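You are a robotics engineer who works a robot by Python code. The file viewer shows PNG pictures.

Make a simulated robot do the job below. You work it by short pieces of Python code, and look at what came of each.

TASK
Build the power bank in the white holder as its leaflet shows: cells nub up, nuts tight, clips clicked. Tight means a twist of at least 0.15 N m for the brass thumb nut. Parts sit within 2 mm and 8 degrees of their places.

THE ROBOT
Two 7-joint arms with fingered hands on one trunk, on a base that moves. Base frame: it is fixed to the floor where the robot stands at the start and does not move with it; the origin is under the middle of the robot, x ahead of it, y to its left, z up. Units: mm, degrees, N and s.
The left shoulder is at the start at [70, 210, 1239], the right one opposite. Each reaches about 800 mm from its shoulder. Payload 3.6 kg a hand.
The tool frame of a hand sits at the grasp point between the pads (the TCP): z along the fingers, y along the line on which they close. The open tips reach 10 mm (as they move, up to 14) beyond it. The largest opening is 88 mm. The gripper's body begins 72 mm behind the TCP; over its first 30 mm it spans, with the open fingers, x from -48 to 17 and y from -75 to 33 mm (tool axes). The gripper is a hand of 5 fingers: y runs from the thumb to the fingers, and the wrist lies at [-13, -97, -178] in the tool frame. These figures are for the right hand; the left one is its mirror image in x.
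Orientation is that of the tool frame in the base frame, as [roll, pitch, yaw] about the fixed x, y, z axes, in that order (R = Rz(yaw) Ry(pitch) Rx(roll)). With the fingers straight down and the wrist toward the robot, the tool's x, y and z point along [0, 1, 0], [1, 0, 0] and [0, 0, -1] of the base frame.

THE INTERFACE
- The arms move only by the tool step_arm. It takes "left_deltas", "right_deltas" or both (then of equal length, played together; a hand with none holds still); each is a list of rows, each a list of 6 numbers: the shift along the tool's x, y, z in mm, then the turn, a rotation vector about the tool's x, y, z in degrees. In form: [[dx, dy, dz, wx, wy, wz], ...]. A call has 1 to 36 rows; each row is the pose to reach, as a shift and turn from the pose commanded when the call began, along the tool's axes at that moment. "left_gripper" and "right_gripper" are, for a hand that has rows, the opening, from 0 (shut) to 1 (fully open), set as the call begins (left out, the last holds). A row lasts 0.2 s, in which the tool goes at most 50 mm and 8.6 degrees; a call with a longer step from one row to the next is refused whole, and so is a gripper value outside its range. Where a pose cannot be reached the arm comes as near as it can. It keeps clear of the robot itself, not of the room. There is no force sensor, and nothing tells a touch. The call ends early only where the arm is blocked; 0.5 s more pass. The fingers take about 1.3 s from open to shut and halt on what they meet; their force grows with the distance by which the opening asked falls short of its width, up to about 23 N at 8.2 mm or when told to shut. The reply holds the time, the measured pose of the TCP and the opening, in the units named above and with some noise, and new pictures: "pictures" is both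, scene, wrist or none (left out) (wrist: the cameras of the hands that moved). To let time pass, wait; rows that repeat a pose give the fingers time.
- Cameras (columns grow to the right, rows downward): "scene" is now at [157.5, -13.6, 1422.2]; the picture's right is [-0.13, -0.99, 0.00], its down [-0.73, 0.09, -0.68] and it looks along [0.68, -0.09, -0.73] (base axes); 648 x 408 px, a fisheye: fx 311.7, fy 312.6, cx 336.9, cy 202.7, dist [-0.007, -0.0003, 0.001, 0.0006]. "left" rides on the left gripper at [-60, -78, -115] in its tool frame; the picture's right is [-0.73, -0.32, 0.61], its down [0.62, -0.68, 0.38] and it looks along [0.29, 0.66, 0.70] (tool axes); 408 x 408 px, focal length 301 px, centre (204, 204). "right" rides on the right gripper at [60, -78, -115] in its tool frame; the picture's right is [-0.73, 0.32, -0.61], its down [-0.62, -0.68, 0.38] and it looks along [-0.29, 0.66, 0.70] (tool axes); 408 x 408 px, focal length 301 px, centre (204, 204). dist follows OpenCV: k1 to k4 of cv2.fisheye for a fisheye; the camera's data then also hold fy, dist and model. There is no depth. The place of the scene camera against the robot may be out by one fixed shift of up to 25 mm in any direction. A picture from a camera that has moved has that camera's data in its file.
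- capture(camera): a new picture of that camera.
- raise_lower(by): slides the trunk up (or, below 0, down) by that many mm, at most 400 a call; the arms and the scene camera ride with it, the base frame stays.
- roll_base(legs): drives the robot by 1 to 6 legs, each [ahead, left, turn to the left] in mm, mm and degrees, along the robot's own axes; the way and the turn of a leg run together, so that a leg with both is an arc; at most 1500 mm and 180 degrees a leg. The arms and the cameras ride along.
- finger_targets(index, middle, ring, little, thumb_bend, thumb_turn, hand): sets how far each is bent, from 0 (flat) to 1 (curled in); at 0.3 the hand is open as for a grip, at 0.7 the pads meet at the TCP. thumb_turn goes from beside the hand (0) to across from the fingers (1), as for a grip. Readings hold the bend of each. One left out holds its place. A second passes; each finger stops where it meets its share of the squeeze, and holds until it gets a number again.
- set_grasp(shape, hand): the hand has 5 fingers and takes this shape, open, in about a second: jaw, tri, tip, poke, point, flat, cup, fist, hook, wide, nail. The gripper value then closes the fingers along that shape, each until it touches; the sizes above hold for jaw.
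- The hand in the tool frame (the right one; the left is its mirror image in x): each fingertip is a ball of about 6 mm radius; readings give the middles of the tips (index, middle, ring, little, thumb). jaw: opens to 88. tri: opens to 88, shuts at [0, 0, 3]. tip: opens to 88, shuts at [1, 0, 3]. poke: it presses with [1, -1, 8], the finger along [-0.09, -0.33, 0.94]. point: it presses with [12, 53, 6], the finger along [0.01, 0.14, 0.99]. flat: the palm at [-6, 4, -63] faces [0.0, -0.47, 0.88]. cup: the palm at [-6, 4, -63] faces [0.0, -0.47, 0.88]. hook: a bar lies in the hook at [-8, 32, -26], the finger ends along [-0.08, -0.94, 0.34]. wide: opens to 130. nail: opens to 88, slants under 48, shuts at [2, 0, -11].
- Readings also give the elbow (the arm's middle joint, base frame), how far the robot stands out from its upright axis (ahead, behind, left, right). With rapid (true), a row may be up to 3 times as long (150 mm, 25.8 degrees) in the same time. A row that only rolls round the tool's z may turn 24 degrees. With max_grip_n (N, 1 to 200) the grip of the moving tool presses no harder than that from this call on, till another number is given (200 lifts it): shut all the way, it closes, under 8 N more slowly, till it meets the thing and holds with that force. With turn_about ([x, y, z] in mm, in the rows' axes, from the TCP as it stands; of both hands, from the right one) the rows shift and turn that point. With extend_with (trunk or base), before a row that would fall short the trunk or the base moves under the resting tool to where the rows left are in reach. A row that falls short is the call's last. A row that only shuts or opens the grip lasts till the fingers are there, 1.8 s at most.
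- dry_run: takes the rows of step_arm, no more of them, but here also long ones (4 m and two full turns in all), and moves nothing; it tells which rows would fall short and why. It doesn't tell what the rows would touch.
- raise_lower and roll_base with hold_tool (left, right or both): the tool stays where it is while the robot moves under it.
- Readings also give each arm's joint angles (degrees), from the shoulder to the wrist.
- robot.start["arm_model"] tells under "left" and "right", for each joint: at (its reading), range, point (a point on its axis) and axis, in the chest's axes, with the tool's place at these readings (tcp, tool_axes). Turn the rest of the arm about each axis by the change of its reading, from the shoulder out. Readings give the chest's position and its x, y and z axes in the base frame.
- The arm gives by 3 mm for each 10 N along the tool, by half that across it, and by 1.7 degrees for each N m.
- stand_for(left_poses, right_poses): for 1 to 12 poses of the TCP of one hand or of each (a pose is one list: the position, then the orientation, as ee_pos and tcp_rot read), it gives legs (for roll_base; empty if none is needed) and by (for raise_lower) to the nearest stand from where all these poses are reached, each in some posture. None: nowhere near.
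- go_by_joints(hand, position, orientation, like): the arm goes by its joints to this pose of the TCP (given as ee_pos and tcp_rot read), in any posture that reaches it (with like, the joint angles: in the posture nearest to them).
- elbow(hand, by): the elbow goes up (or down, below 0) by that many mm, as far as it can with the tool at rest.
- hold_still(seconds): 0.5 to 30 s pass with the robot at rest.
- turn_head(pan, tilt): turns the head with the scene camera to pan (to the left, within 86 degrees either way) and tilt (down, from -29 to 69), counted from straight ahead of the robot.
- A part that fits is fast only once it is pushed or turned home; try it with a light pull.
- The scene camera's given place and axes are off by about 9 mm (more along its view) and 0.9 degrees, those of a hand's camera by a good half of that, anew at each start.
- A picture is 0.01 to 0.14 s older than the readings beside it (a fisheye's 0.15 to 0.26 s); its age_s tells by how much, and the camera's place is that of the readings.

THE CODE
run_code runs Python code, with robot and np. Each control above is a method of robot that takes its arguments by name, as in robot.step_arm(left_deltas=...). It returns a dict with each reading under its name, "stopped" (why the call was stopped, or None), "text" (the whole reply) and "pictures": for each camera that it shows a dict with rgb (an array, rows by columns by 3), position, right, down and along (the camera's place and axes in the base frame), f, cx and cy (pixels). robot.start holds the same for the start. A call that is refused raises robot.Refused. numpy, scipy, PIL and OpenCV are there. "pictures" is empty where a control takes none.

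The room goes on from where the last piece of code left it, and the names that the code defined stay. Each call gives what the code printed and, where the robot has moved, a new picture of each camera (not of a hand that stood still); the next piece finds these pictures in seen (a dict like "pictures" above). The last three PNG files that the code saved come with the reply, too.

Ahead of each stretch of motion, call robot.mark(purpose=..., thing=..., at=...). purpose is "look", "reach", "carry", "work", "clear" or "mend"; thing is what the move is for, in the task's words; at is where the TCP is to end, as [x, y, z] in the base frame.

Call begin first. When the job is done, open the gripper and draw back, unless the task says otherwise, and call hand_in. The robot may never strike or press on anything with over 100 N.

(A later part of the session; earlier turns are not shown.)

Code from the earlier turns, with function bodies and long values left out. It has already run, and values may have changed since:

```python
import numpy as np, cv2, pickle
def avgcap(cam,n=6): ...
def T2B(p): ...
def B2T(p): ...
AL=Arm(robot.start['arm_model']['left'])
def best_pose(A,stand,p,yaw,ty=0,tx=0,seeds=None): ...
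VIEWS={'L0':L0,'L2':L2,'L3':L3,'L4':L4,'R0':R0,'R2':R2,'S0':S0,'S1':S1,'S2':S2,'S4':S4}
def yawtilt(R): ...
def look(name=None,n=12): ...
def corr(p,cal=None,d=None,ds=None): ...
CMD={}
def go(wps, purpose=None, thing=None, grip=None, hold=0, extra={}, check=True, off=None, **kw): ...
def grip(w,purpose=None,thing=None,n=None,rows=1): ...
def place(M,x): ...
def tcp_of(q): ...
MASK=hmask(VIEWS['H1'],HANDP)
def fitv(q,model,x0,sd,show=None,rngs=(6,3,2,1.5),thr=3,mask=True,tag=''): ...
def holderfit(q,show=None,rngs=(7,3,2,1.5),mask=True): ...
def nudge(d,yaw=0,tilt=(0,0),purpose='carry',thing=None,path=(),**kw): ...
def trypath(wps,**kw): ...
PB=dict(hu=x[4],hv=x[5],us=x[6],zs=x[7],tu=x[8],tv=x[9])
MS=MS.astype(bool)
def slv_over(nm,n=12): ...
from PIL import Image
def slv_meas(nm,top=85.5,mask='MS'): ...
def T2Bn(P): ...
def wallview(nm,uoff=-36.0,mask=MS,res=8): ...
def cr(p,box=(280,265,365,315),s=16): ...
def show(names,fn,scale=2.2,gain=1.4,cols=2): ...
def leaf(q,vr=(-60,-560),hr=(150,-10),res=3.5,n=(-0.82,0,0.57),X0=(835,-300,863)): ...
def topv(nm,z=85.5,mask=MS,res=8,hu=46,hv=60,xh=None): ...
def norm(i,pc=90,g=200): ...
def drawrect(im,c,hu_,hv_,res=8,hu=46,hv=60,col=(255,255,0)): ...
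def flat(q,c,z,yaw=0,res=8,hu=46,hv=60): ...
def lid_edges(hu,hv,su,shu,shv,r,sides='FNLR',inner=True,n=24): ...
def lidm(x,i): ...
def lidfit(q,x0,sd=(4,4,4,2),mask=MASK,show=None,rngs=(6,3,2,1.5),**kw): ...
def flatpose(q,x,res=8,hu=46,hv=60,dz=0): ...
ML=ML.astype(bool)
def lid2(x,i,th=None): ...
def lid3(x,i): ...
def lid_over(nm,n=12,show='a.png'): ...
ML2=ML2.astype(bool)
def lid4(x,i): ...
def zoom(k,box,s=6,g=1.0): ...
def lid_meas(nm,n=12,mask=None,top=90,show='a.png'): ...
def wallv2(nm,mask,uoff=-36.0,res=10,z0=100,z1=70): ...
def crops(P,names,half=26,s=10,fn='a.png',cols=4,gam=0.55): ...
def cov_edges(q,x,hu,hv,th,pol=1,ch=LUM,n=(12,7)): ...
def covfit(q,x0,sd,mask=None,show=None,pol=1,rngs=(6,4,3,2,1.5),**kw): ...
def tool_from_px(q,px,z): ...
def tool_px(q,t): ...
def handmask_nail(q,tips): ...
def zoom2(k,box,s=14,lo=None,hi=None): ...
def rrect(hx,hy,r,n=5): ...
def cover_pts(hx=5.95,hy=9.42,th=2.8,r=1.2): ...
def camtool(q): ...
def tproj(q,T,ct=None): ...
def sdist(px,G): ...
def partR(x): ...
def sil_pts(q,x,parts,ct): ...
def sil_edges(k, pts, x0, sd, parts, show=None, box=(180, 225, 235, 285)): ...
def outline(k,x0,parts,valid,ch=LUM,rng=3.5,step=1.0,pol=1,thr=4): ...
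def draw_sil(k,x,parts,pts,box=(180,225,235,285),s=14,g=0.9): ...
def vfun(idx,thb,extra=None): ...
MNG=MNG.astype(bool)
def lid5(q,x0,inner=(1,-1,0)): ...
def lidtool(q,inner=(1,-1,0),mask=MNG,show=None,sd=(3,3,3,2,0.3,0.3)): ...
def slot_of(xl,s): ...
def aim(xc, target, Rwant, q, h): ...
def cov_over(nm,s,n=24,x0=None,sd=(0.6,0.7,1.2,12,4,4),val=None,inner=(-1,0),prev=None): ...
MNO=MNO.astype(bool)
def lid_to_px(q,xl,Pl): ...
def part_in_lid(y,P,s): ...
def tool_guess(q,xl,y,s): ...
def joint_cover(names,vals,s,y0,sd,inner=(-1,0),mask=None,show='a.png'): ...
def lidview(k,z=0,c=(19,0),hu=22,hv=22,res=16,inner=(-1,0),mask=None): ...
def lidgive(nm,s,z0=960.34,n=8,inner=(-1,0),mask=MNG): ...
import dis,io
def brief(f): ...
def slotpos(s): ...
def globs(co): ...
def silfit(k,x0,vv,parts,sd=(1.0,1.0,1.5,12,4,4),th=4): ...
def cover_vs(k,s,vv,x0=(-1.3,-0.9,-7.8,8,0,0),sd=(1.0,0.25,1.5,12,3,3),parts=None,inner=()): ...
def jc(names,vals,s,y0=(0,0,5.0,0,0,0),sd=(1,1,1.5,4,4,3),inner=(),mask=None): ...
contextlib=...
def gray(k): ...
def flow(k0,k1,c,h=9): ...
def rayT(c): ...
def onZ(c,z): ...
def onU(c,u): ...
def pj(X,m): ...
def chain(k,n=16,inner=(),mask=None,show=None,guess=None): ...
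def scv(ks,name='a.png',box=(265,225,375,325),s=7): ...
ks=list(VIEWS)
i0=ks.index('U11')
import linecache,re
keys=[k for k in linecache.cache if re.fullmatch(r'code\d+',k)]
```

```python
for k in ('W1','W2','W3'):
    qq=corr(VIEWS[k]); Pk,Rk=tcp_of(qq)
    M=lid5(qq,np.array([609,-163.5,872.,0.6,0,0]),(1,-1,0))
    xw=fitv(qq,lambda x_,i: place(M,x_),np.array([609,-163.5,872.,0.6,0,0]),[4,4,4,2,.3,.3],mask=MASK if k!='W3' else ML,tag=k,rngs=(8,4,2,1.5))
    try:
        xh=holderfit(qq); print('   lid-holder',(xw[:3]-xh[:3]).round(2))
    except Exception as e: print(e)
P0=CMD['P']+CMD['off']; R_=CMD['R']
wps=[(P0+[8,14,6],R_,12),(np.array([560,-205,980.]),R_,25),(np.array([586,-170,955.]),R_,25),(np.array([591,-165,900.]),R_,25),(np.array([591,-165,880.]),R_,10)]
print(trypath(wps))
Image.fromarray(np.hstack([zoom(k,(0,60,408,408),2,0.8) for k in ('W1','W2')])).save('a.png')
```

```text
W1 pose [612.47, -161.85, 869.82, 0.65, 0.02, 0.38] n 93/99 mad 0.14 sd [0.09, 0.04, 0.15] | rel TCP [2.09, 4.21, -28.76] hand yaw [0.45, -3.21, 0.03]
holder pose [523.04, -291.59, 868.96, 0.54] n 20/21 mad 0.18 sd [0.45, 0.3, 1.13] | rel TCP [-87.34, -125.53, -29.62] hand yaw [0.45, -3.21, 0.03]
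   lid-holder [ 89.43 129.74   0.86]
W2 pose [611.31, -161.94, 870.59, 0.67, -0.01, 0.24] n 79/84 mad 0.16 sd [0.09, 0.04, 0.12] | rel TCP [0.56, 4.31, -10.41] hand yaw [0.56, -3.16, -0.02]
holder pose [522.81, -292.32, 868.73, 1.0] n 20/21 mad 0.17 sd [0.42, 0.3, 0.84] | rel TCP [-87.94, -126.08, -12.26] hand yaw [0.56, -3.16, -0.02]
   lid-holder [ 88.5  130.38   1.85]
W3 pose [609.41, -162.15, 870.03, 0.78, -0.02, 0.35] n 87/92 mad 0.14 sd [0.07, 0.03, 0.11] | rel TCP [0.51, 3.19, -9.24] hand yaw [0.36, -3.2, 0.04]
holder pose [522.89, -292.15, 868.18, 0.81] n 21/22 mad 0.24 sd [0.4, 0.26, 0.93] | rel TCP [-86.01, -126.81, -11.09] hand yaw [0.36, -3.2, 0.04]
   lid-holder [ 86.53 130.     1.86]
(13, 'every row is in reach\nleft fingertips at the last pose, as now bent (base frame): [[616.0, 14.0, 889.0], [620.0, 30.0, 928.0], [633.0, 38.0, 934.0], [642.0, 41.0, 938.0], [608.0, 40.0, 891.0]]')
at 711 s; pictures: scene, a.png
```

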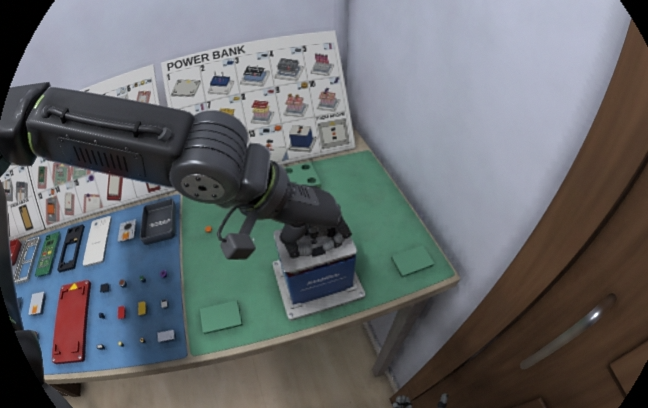

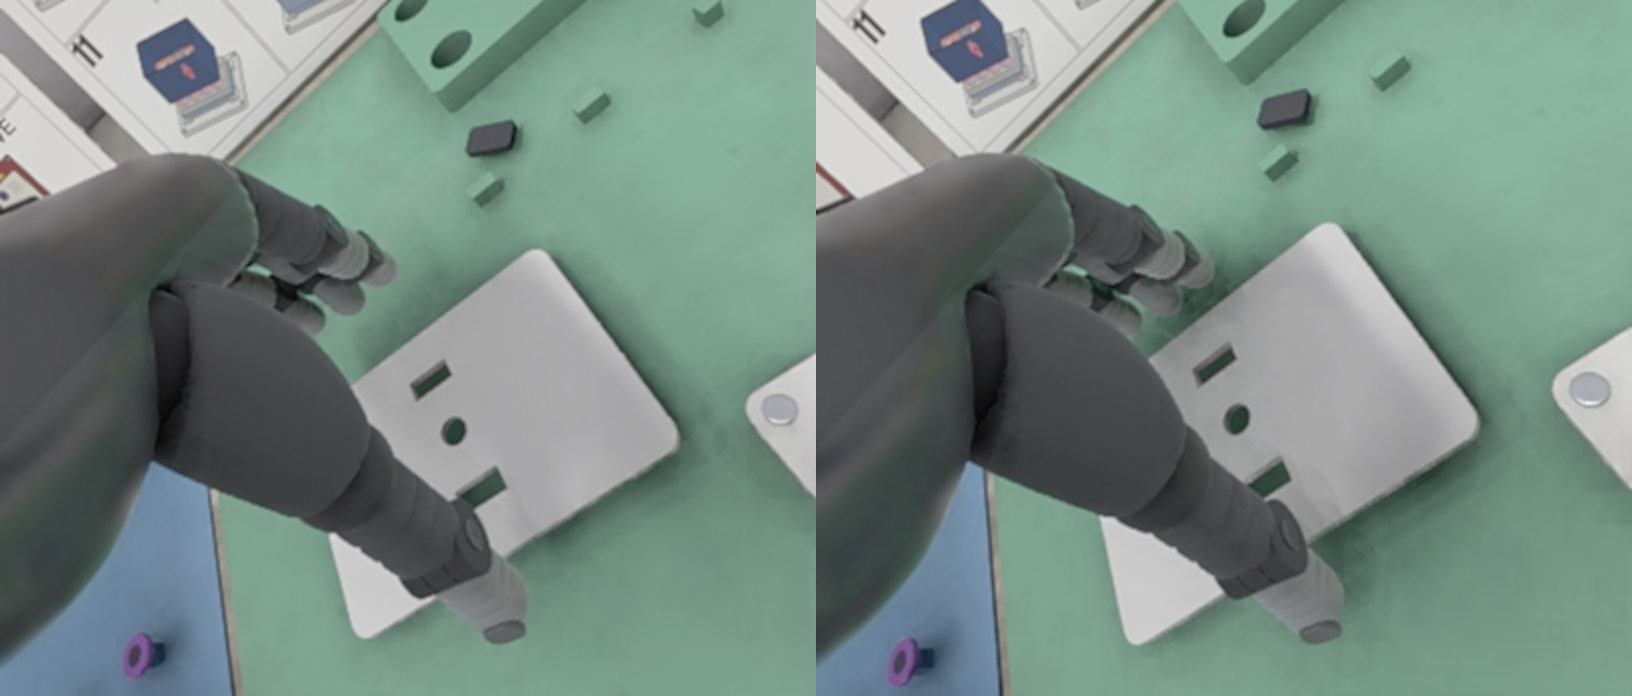

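```python
wps=[(P0+[8,14,5],R_,12),(np.array([560,-205,978.]),R_,25),(np.array([586,-170,955.]),R_,25),(np.array([591,-165,900.]),R_,25),(np.array([591,-165,874.]),R_,14),(np.array([591,-165,867.4]),R_,2.5)]
print(trypath(wps))
r=go(wps,'mend','white lid')
p=look('Z0',16); q=corr(p); Pn,Rn=tcp_of(q)
def lidfree(k,t=(16.6,-1.3,-2.5),inner=(),mask=None,show=None,sd=(3,3,3,2,3,3)):
    qq=corr(VIEWS[k]); Pk,Rk=tcp_of(qq); mk=(MNO|MNG) if mask is None else mask
    x0=np.r_[Pk+B2T(Rk@np.array(t)),yawtilt(Rk)[0]+90,0,0]
    with contextlib.redirect_stdout(io.StringIO()):
        for rg in ((5,3,2,1.5),(2,1.5)):
            M=lid5(qq,x0,inner); x0=fitv(qq,lambda x_,i: place(M,x_),x0,list(sd),mask=mk,tag='lid',rngs=rg,show=show)
    print(k,'lid',x0.round(2),'in tool',(Rk.T@T2B(x0[:3]-Pk)).round(2),'hand',Pk.round(1),yawtilt(Rk).round(2),VIEWS[k]['open'])
    return x0
for k in ('Y15','Y16'): lidfree(k)
xl=lidfree('Z0',show='c.png')
Image.fromarray(np.hstack([zoom(k,(165,210,245,310),6,0.8) for k in ('Y16','Z0')])).save('b.png')
```

```text
(15, 'every row is in reach\nleft fingertips at the last pose, as now bent (base frame): [[616.0, 14.0, 877.0], [621.0, 30.0, 916.0], [633.0, 38.0, 922.0], [642.0, 41.0, 926.0], [608.0, 40.0, 879.0]]')
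t=714.4 TCP [592.5, -166.8, 868.5] yaw/tilt [-89.15, 0.13, -0.39]  err [1.0, -1.0, -0.9] rot [-0.38, -0.13, -0.05] open 13.4 q [104, 66, -123, 121, 97, -34, -20] 
Y15 lid [ 520.97 -291.11  963.93    0.46   -0.35   -1.2 ] in tool [15.79 -1.46 -2.91] hand [ 505.2 -292.8  961.1] [-89.17  -0.08  -0.39] 13.3
Y16 lid [ 519.52 -291.26  974.37    0.75   -0.65   -3.84] in tool [14.07 -1.57 -3.47] hand [ 505.5 -293.1  970.9] [-89.19  -0.03  -0.48] 13.3
Z0 lid [ 608.96 -165.46  870.22   -0.07   -0.13    0.32] in tool [16.47 -1.13 -1.73] hand [ 592.5 -166.8  868.5] [-89.15   0.13  -0.39] 13.4
at 714 s; pictures: scene, left, c.png, b.png
```

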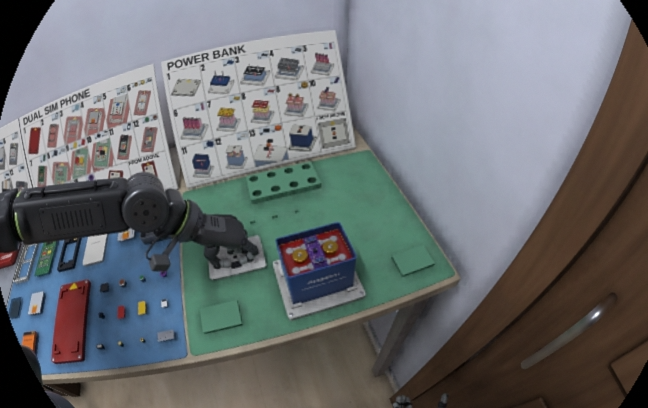

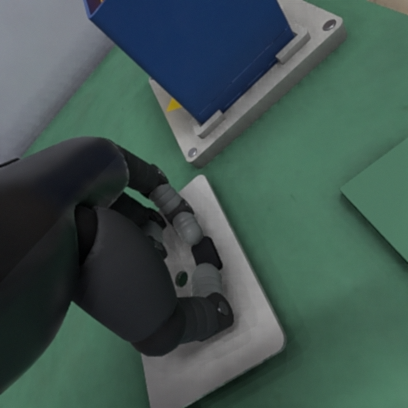

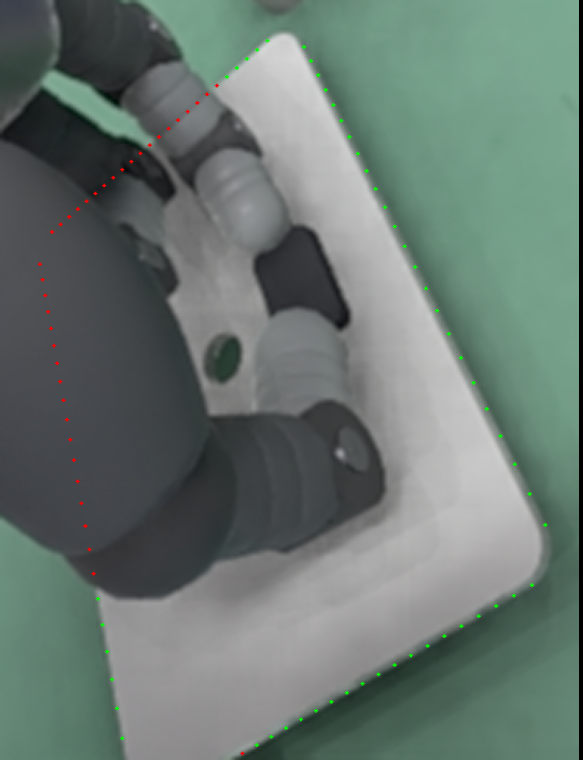

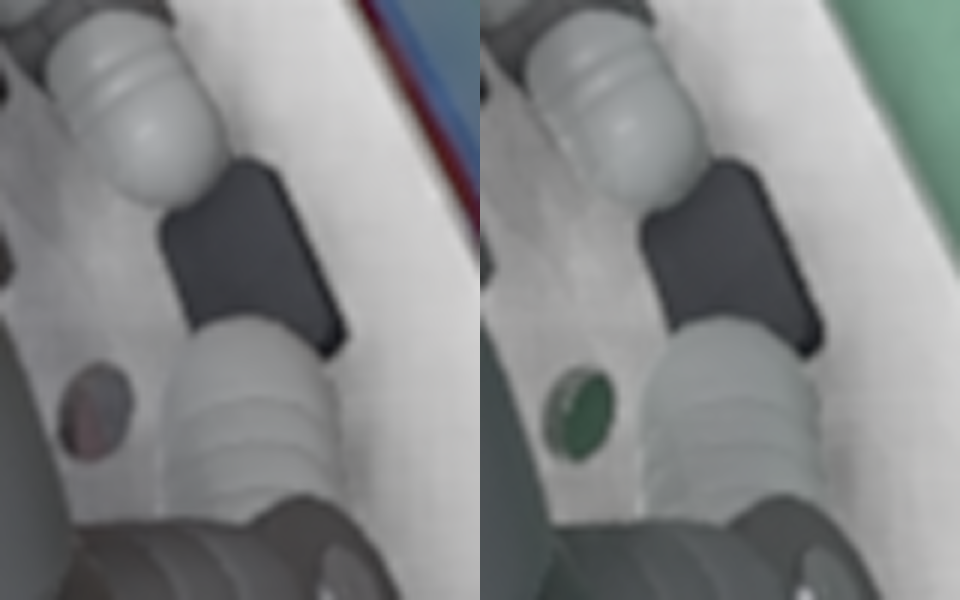

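```python
LIDPARK=dict(P=CMD['P'].copy(),R=CMD['R'].copy())
r=grip(27,'mend','white lid',8)
look('Z1',12); lidfree('Z1',mask=MNO,show=None)
P0=CMD['P']+CMD['off']; R_=CMD['R']
tgt=np.array([505.0,-292.6,964.])
wps=[(P0+[0,0,14],R_,12),(np.array([586,-170,940.]),R_,40),(np.array([560,-210,976.]),R_,40),(tgt+[8,12,9],R_,35),(tgt,R_,12)]
print(trypath(wps))
r=go(wps,'reach','purple board')
p=look('Z2',24); q=corr(p); Pn,Rn=tcp_of(q); xh=holderfit(q,mask=MNO); print((Rn.T@T2B(xh[:3]-Pn)).round(2),PB)
Image.fromarray(zoom('Z2',(120,150,340,400),4,0.7)).save('a.png')
Image.fromarray(zoom('Z1',(60,0,380,200),4,0.7)).save('b.png')
```

```text
t=716.1 TCP [591.9, -166.1, 866.7] yaw/tilt [-89.31, 0.05, -0.3]  err [0.4, -0.3, -2.7] rot [-0.3, -0.05, -0.21] open 28.0 q [104, 66, -123, 121, 97, -34, -20] 
   tips [-1.1, 20.2, -10.3] [-0.3, -20.1, -10.9] bend [0.67, 0.93, 0.96, 0.98, 0.5, 1.0]
Z1 lid [ 607.64 -164.62  870.2    -0.46    0.47    1.24] in tool [15.72 -1.32 -3.54] hand [ 591.9 -166.1  866.7] [-89.31   0.05  -0.3 ] 28.0
(10, 'every row is in reach\nleft fingertips at the last pose, as now bent (base frame): [[577.0, -141.0, 974.0], [578.0, -116.0, 1004.0], [590.0, -109.0, 1011.0], [599.0, -105.0, 1018.0], [564.0, -103.0, 975.0]]')
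t=718.6 TCP [507.8, -293.2, 964.4] yaw/tilt [-89.18, 0.11, -0.14]  err [2.3, 0.2, -1.6] rot [-0.14, -0.11, -0.08] open 27.3 q [116, 42, -115, 129, 86, -37, 24] 
holder pose [523.72, -291.39, 870.21, 0.46] n 72/79 mad 0.10 sd [0.04, 0.06, 0.17] | rel TCP [15.92, 1.85, -94.2] hand yaw [-89.18, 0.11, -0.14]
[15.76 -1.86 94.23] {'hu': np.float64(28.78079864838342), 'hv': np.float64(10.416973784543638), 'us': np.float64(19.066527422951737), 'zs': np.float64(5.311088602883157), 'tu': np.float64(1.1566114078761838), 'tv': np.float64(5.580552530855392)}
at 719 s; pictures: scene, left, a.png, b.png
```

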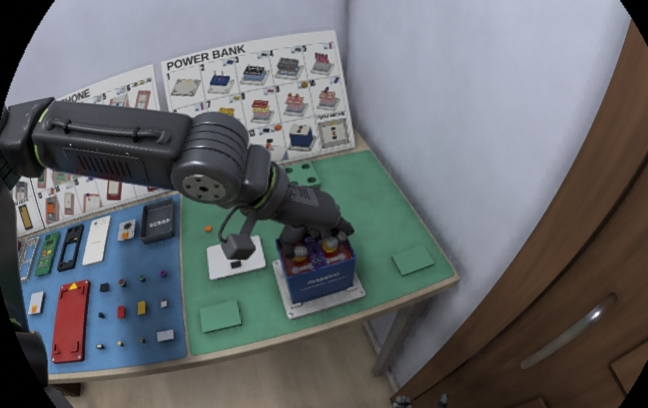

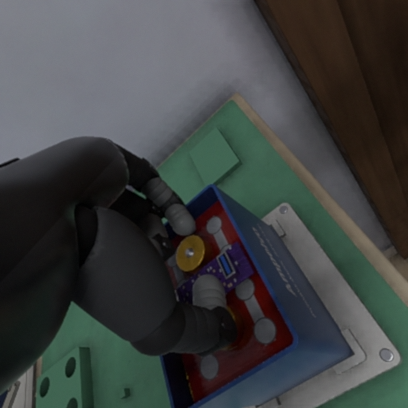

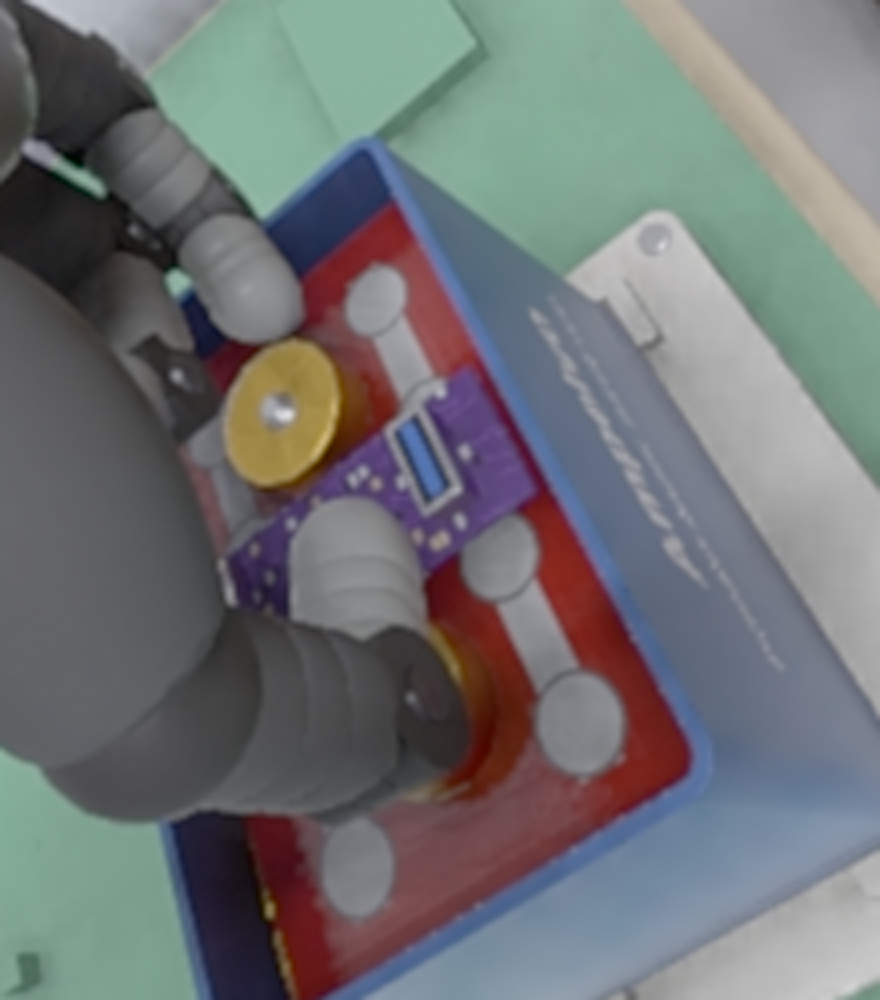

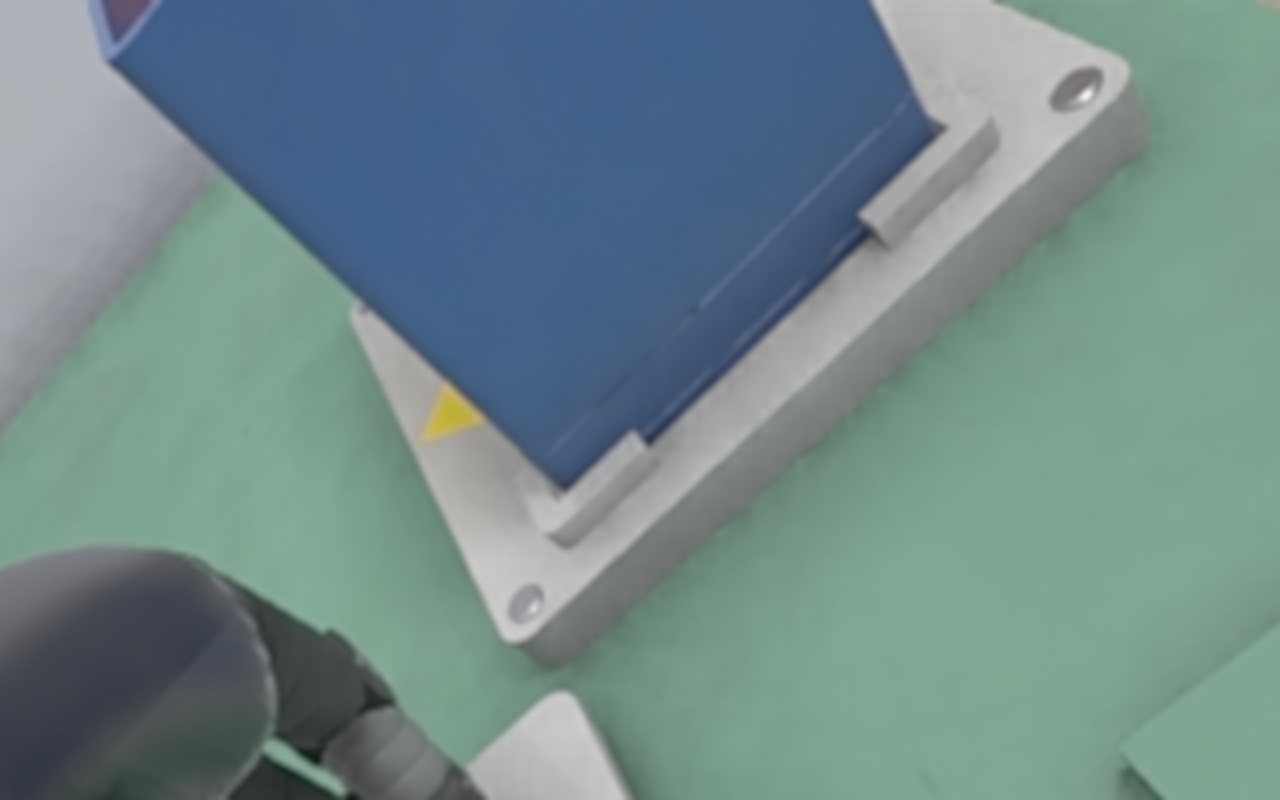

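```python
def backz(q,c,z):
    Cc=B2T(np.array(q['position'],float)); M_=np.array([B2T(np.array(q[k_],float)) for k_ in('right','down','along')])
    d_=M_.T@np.array([(c[0]-q['cx'])/q['f'],(c[1]-q['cy'])/q['f'],1]); return Cc+d_*(z-Cc[2])/d_[2]
for z_ in (80,81.6,83):
    sk=[backz(q,(120+a_/4-.5+.125,150+b_/4-.5+.125),xh[2]+z_)-xh[:3] for a_,b_ in ((386,428),(420,405),(463,490),(427,515))]
    nt=[backz(q,(120+a_/4-.4,150+b_/4-.4),xh[2]+z_)-xh[:3] for a_,b_ in ((278,410),(338,400),(323,450),(270,488),(225,430),(295,340))]
    print(z_,'socket',np.round(sk,1)[:,:2].tolist(),'centre',np.mean(sk,0).round(2)[:2]); print('   nut',np.round(nt,1)[:,:2].tolist())
```

```text
80 socket [[-15.3, -8.8], [-21.3, -8.5], [-21.9, 5.7], [-15.8, 5.6]] centre [-18.57  -1.48]
   nut [[-0.1, -22.8], [-10.0, -17.5], [-4.8, -12.2], [5.5, -12.6], [9.9, -26.1], [-7.0, -31.2]]
81.6 socket [[-16.0, -7.7], [-22.0, -7.4], [-22.5, 6.6], [-16.5, 6.5]] centre [-19.27  -0.52]
   nut [[-1.0, -21.6], [-10.8, -16.4], [-5.7, -11.1], [4.5, -11.5], [8.8, -24.8], [-7.9, -29.9]]
83 socket [[-16.7, -6.8], [-22.6, -6.5], [-23.1, 7.4], [-17.2, 7.3]] centre [-19.89   0.32]
   nut [[-1.8, -20.5], [-11.5, -15.3], [-6.5, -10.2], [3.7, -10.5], [7.9, -23.7], [-8.6, -28.8]]
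at 719 s; pictures: none, as the robot has not moved
```

```python
ht=Rn.T@T2B(xh[:3]-Pn)
d=B2T(Rn@np.array([ht[0]-19.9,ht[1]+1.2,0])); d[2]=0; print(d)
r=nudge(d+[0,0,-18.0],purpose='reach',thing='purple board',path=[d+[0,0,-7]],v=6,grip=29)
p=look('Z3',16); q=corr(p); Pn,Rn=tcp_of(q); xh=holderfit(q,mask=MNO); ht=Rn.T@T2B(xh[:3]-Pn); print(ht.round(2),CMD['P'],p['tips'][[0,4]].tolist())
Image.fromarray(zoom('Z3',(120,150,340,400),4,0.7)).save('a.png')
sc=avgcap('scene',12)[0]; VIEWS['SCZ3']=sc; scv(('SCZ3',),'b.png',box=(270,215,365,290),s=11)
```

```text
[-4.14511399  0.59698061  0.        ]
t=720.0 TCP [501.6, -293.4, 946.1] yaw/tilt [-89.24, 0.11, -0.2]  err [0.2, -0.6, -1.9] rot [-0.2, -0.11, -0.14] open 28.7 q [114, 41, -116, 130, 80, -36, 28] 
holder pose [522.03, -291.67, 870.31, 0.39] n 68/76 mad 0.12 sd [0.04, 0.06, 0.15] | rel TCP [20.44, 1.77, -75.77] hand yaw [-89.24, 0.11, -0.2]
[20.32 -1.76 75.8 ] [ 501.35488601 -292.80301939  948.        ] [[-0.8, 21.4, -9.5], [-1.1, -21.6, -10.4]]
at 720 s; pictures: scene, left, a.png, b.png
```

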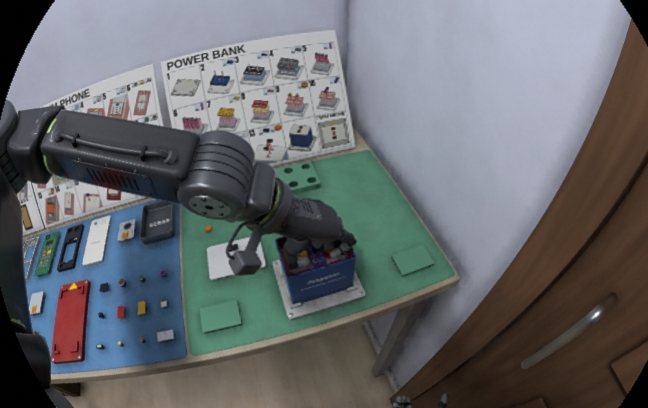

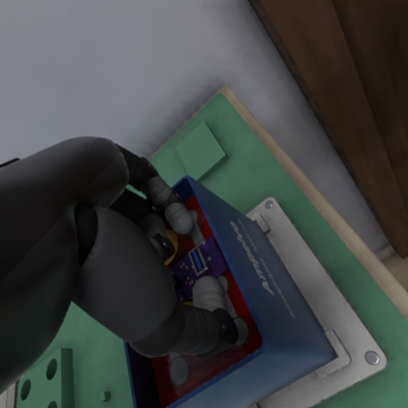

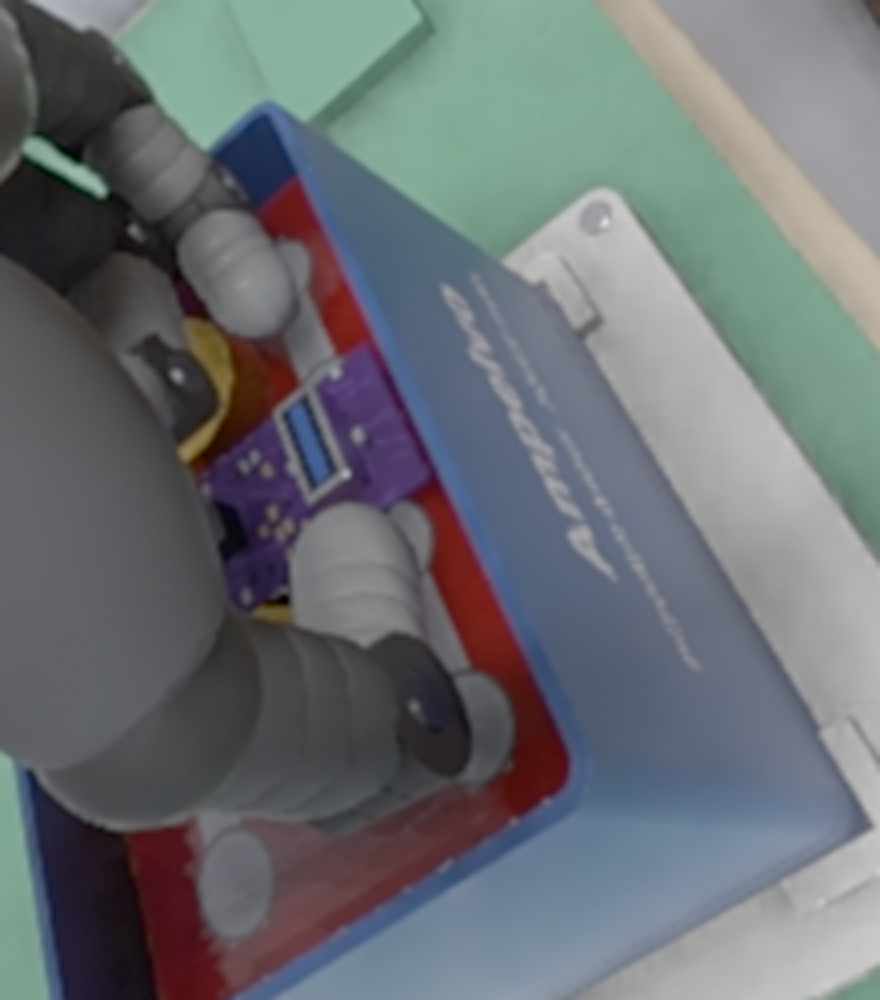

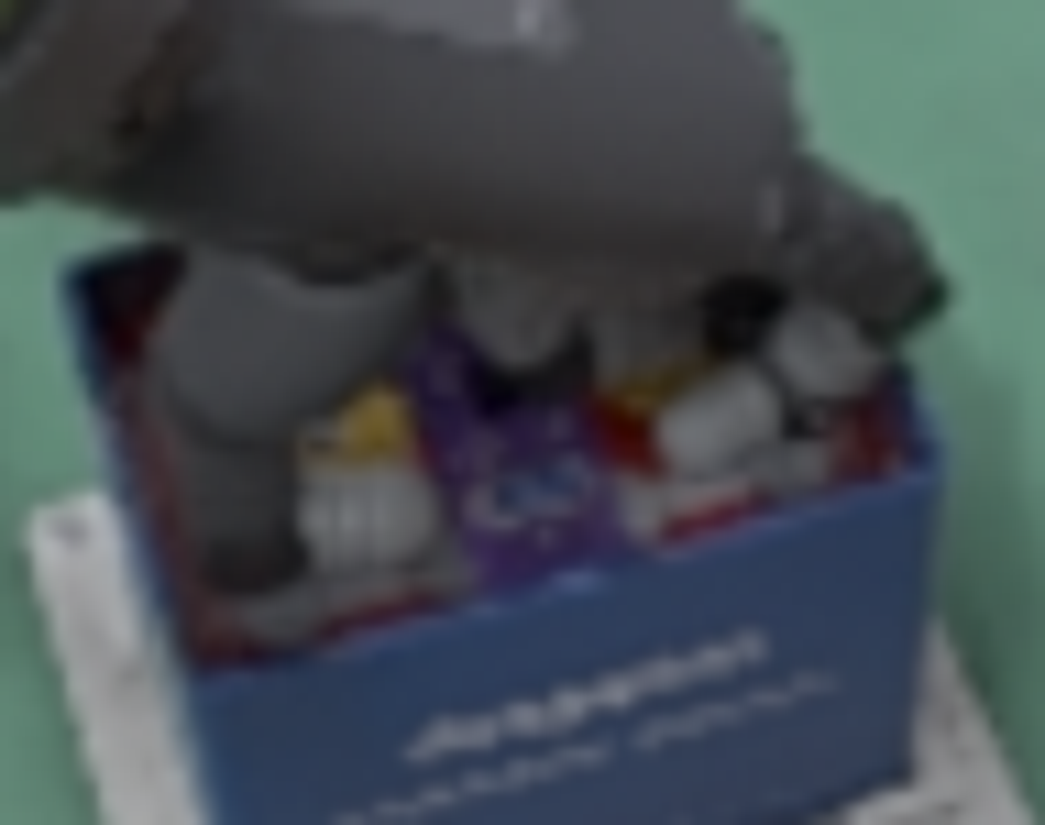

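```python
d=B2T(Rn@np.array([0.4,-0.5,0])); d[2]=0
r=nudge(d+[0,0,-6.3],purpose='reach',thing='purple board',v=2.5)
def hmeas(k,n=16,mask=None):
    if n: look(k,n)
    qq=corr(VIEWS[k]); Pk,Rk=tcp_of(qq)
    with contextlib.redirect_stdout(io.StringIO()): xh_=holderfit(qq,mask=(MNO|MNG) if mask is None else mask)
    t_=Rk.T@T2B(xh_[:3]-Pk); print(k,'holder in tool',t_.round(2),'CMDz %.2f'%CMD['P'][2],'rel %.2f'%(t_[2]-CMD['P'][2]+872.2),VIEWS[k]['tips'][[0,4]].tolist(),VIEWS[k]['open'])
    return t_,xh_,qq
ht,xh,q=hmeas('Z4')
Image.fromarray(zoom('Z4',(140,160,300,380),5,0.7)).save('a.png')
```

```text
t=721.2 TCP [502.5, -292.1, 938.2] yaw/tilt [-89.23, 0.07, -0.21]  err [0.8, 0.2, -3.5] rot [-0.21, -0.08, -0.13] open 28.7 q [113, 42, -117, 130, 78, -36, 28] 
Z4 holder in tool [19.56 -0.38 68.17] CMDz 941.70 rel -1.33 [[-0.8, 21.4, -9.5], [-1.1, -21.6, -10.4]] 28.7
at 721 s; pictures: scene, left, a.png
```

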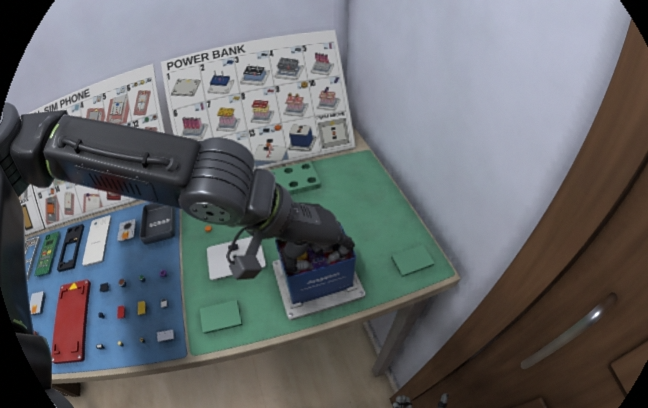

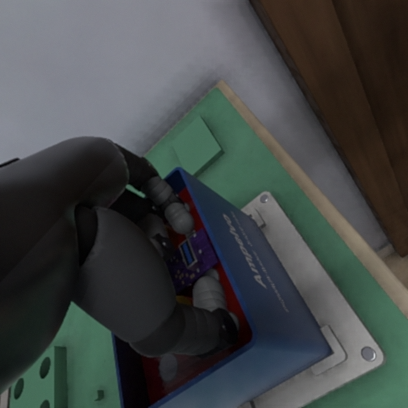

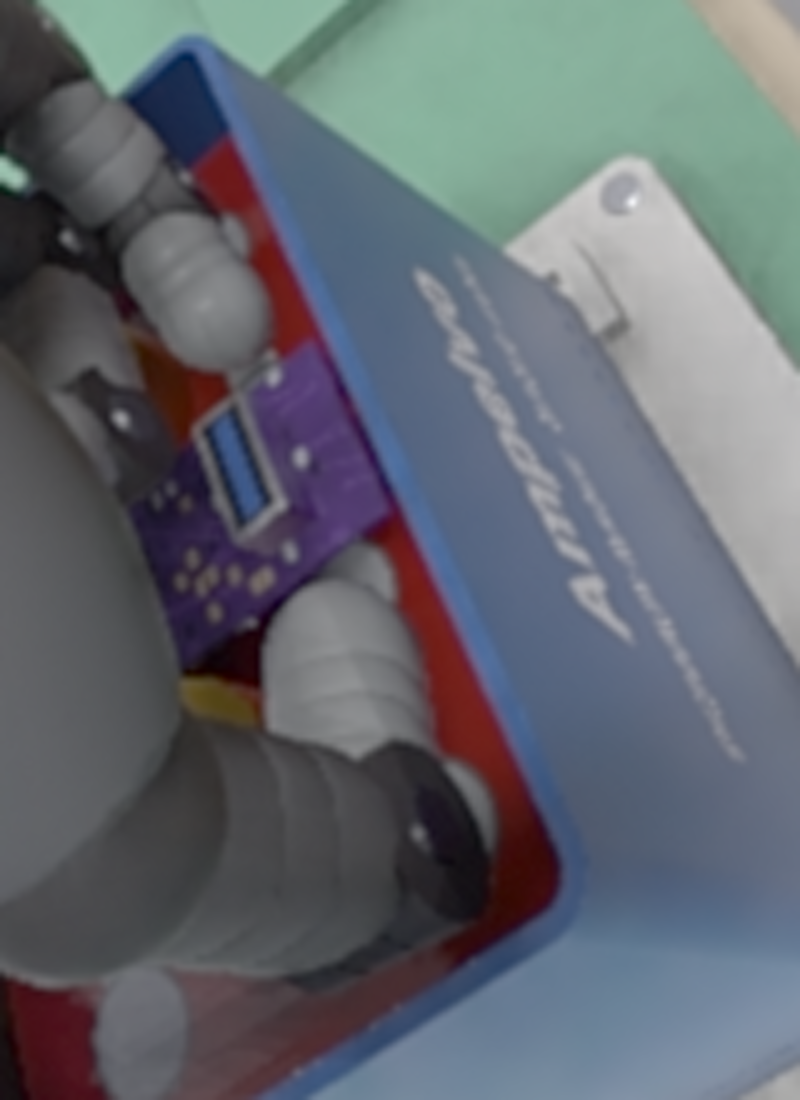

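```python
r=grip(0,'work','purple board',9)
ht,xh,q=hmeas('Z5')
Image.fromarray(np.hstack([zoom(k,(150,170,280,340),6,0.7) for k in ('Z4','Z5')])).save('a.png')
```

```text
t=722.9 TCP [503.0, -291.9, 940.5] yaw/tilt [-89.23, 0.02, -0.31]  err [1.2, 0.4, -1.2] rot [-0.31, -0.02, -0.13] open 13.6 q [113, 42, -117, 130, 79, -36, 28] 
   tips [-2.0, 10.9, -11.0] [-2.3, -13.7, -11.2] bend [0.73, 0.98, 0.99, 1.0, 0.5, 1.0]
Z5 holder in tool [19.95 -0.65 69.85] CMDz 941.70 rel 0.35 [[-2.0, 10.9, -11.0], [-2.3, -13.7, -11.2]] 13.6
at 723 s; pictures: scene, left, a.png
```

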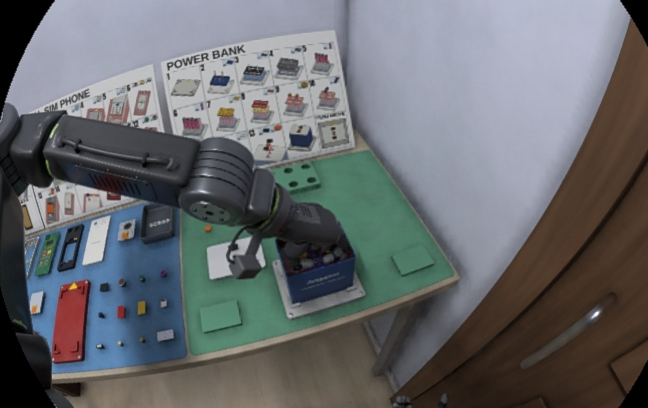

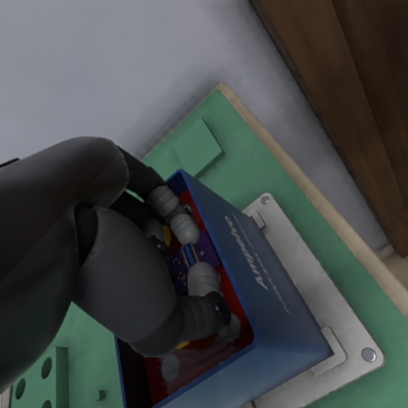

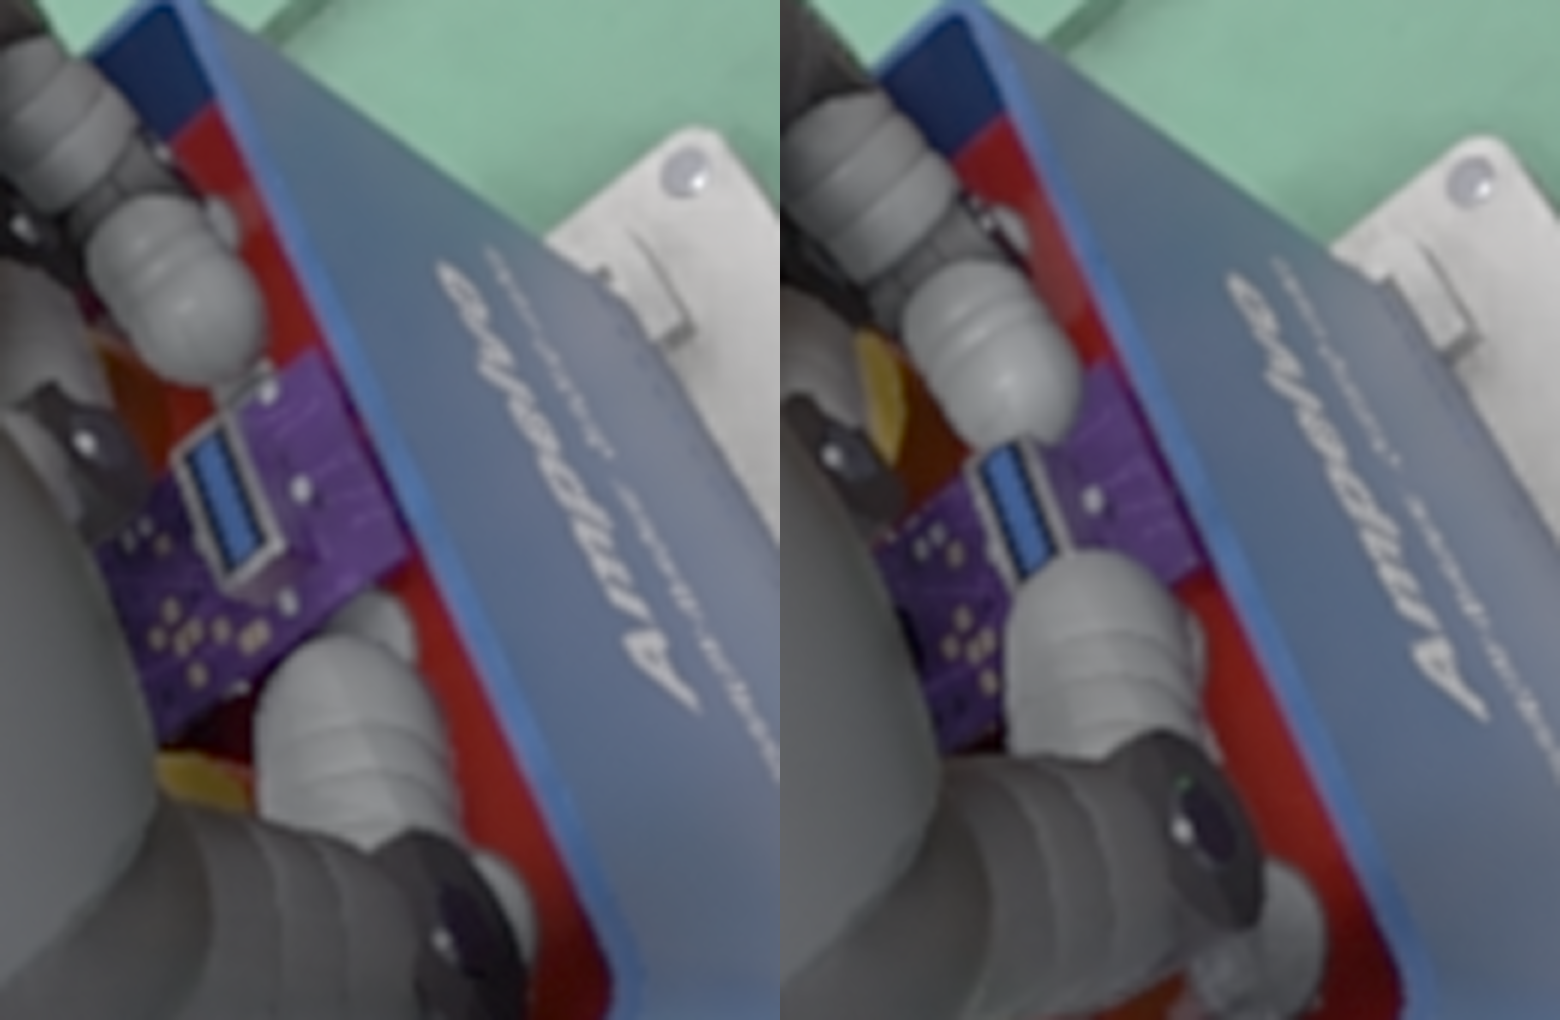

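```python
r=nudge((0,0,4.4),purpose='work',thing='purple board',v=1.5,hold=1)
ht,xh,q=hmeas('Z6')
fb={'board dot':((202,253),4),'board pads':((180,276),5),'socket':((190,254),5),'disc':((171,370),12),'textA':((264,279),8),'textend':((231,219),6),'rim corner':((252,337),7),'screwR':((265,200),6),'screwL':((369,354),8),'stub':((101,395),6)}
for n_,(c_,h_) in fb.items(): print('%-11s'%n_,'4->5',flow('Z4','Z5',c_,h_)[0].round(2),'5->6',flow('Z5','Z6',c_,h_)[0].round(2))
Image.fromarray(np.hstack([zoom(k,(150,170,280,340),6,0.7) for k in ('Z5','Z6')])).save('a.png')
```

```text
t=724.3 TCP [502.8, -293.0, 944.5] yaw/tilt [-89.24, 0.15, -0.28]  err [1.1, -0.7, -1.6] rot [-0.27, -0.15, -0.14] open 10.5 q [113, 42, -117, 130, 80, -36, 27] 
Z6 holder in tool [19.47 -0.82 73.61] CMDz 946.10 rel -0.29 [[-3.1, 8.9, -11.0], [-2.3, -13.7, -11.2]] 10.5
board dot   4->5 [1.91 1.82] 5->6 [0.94 0.34]
board pads  4->5 [1.55 1.64] 5->6 [0.68 0.37]
socket      4->5 [2.33 2.44] 5->6 [1.01 0.59]
disc        4->5 [2.13 0.51] 5->6 [6.09 0.15]
textA       4->5 [1.29 1.48] 5->6 [4.39 1.51]
textend     4->5 [1.45 1.69] 5->6 [4.09 2.08]
rim corner  4->5 [1.63 1.19] 5->6 [6.02 0.7 ]
screwR      4->5 [1.01 1.47] 5->6 [2.66 1.78]
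screwL      4->5 [0.21 0.97] 5->6 [2.68 0.06]
stub        4->5 [1.5 0.2] 5->6 [ 4.1 -0. ]
at 724 s; pictures: scene, left, a.png
```

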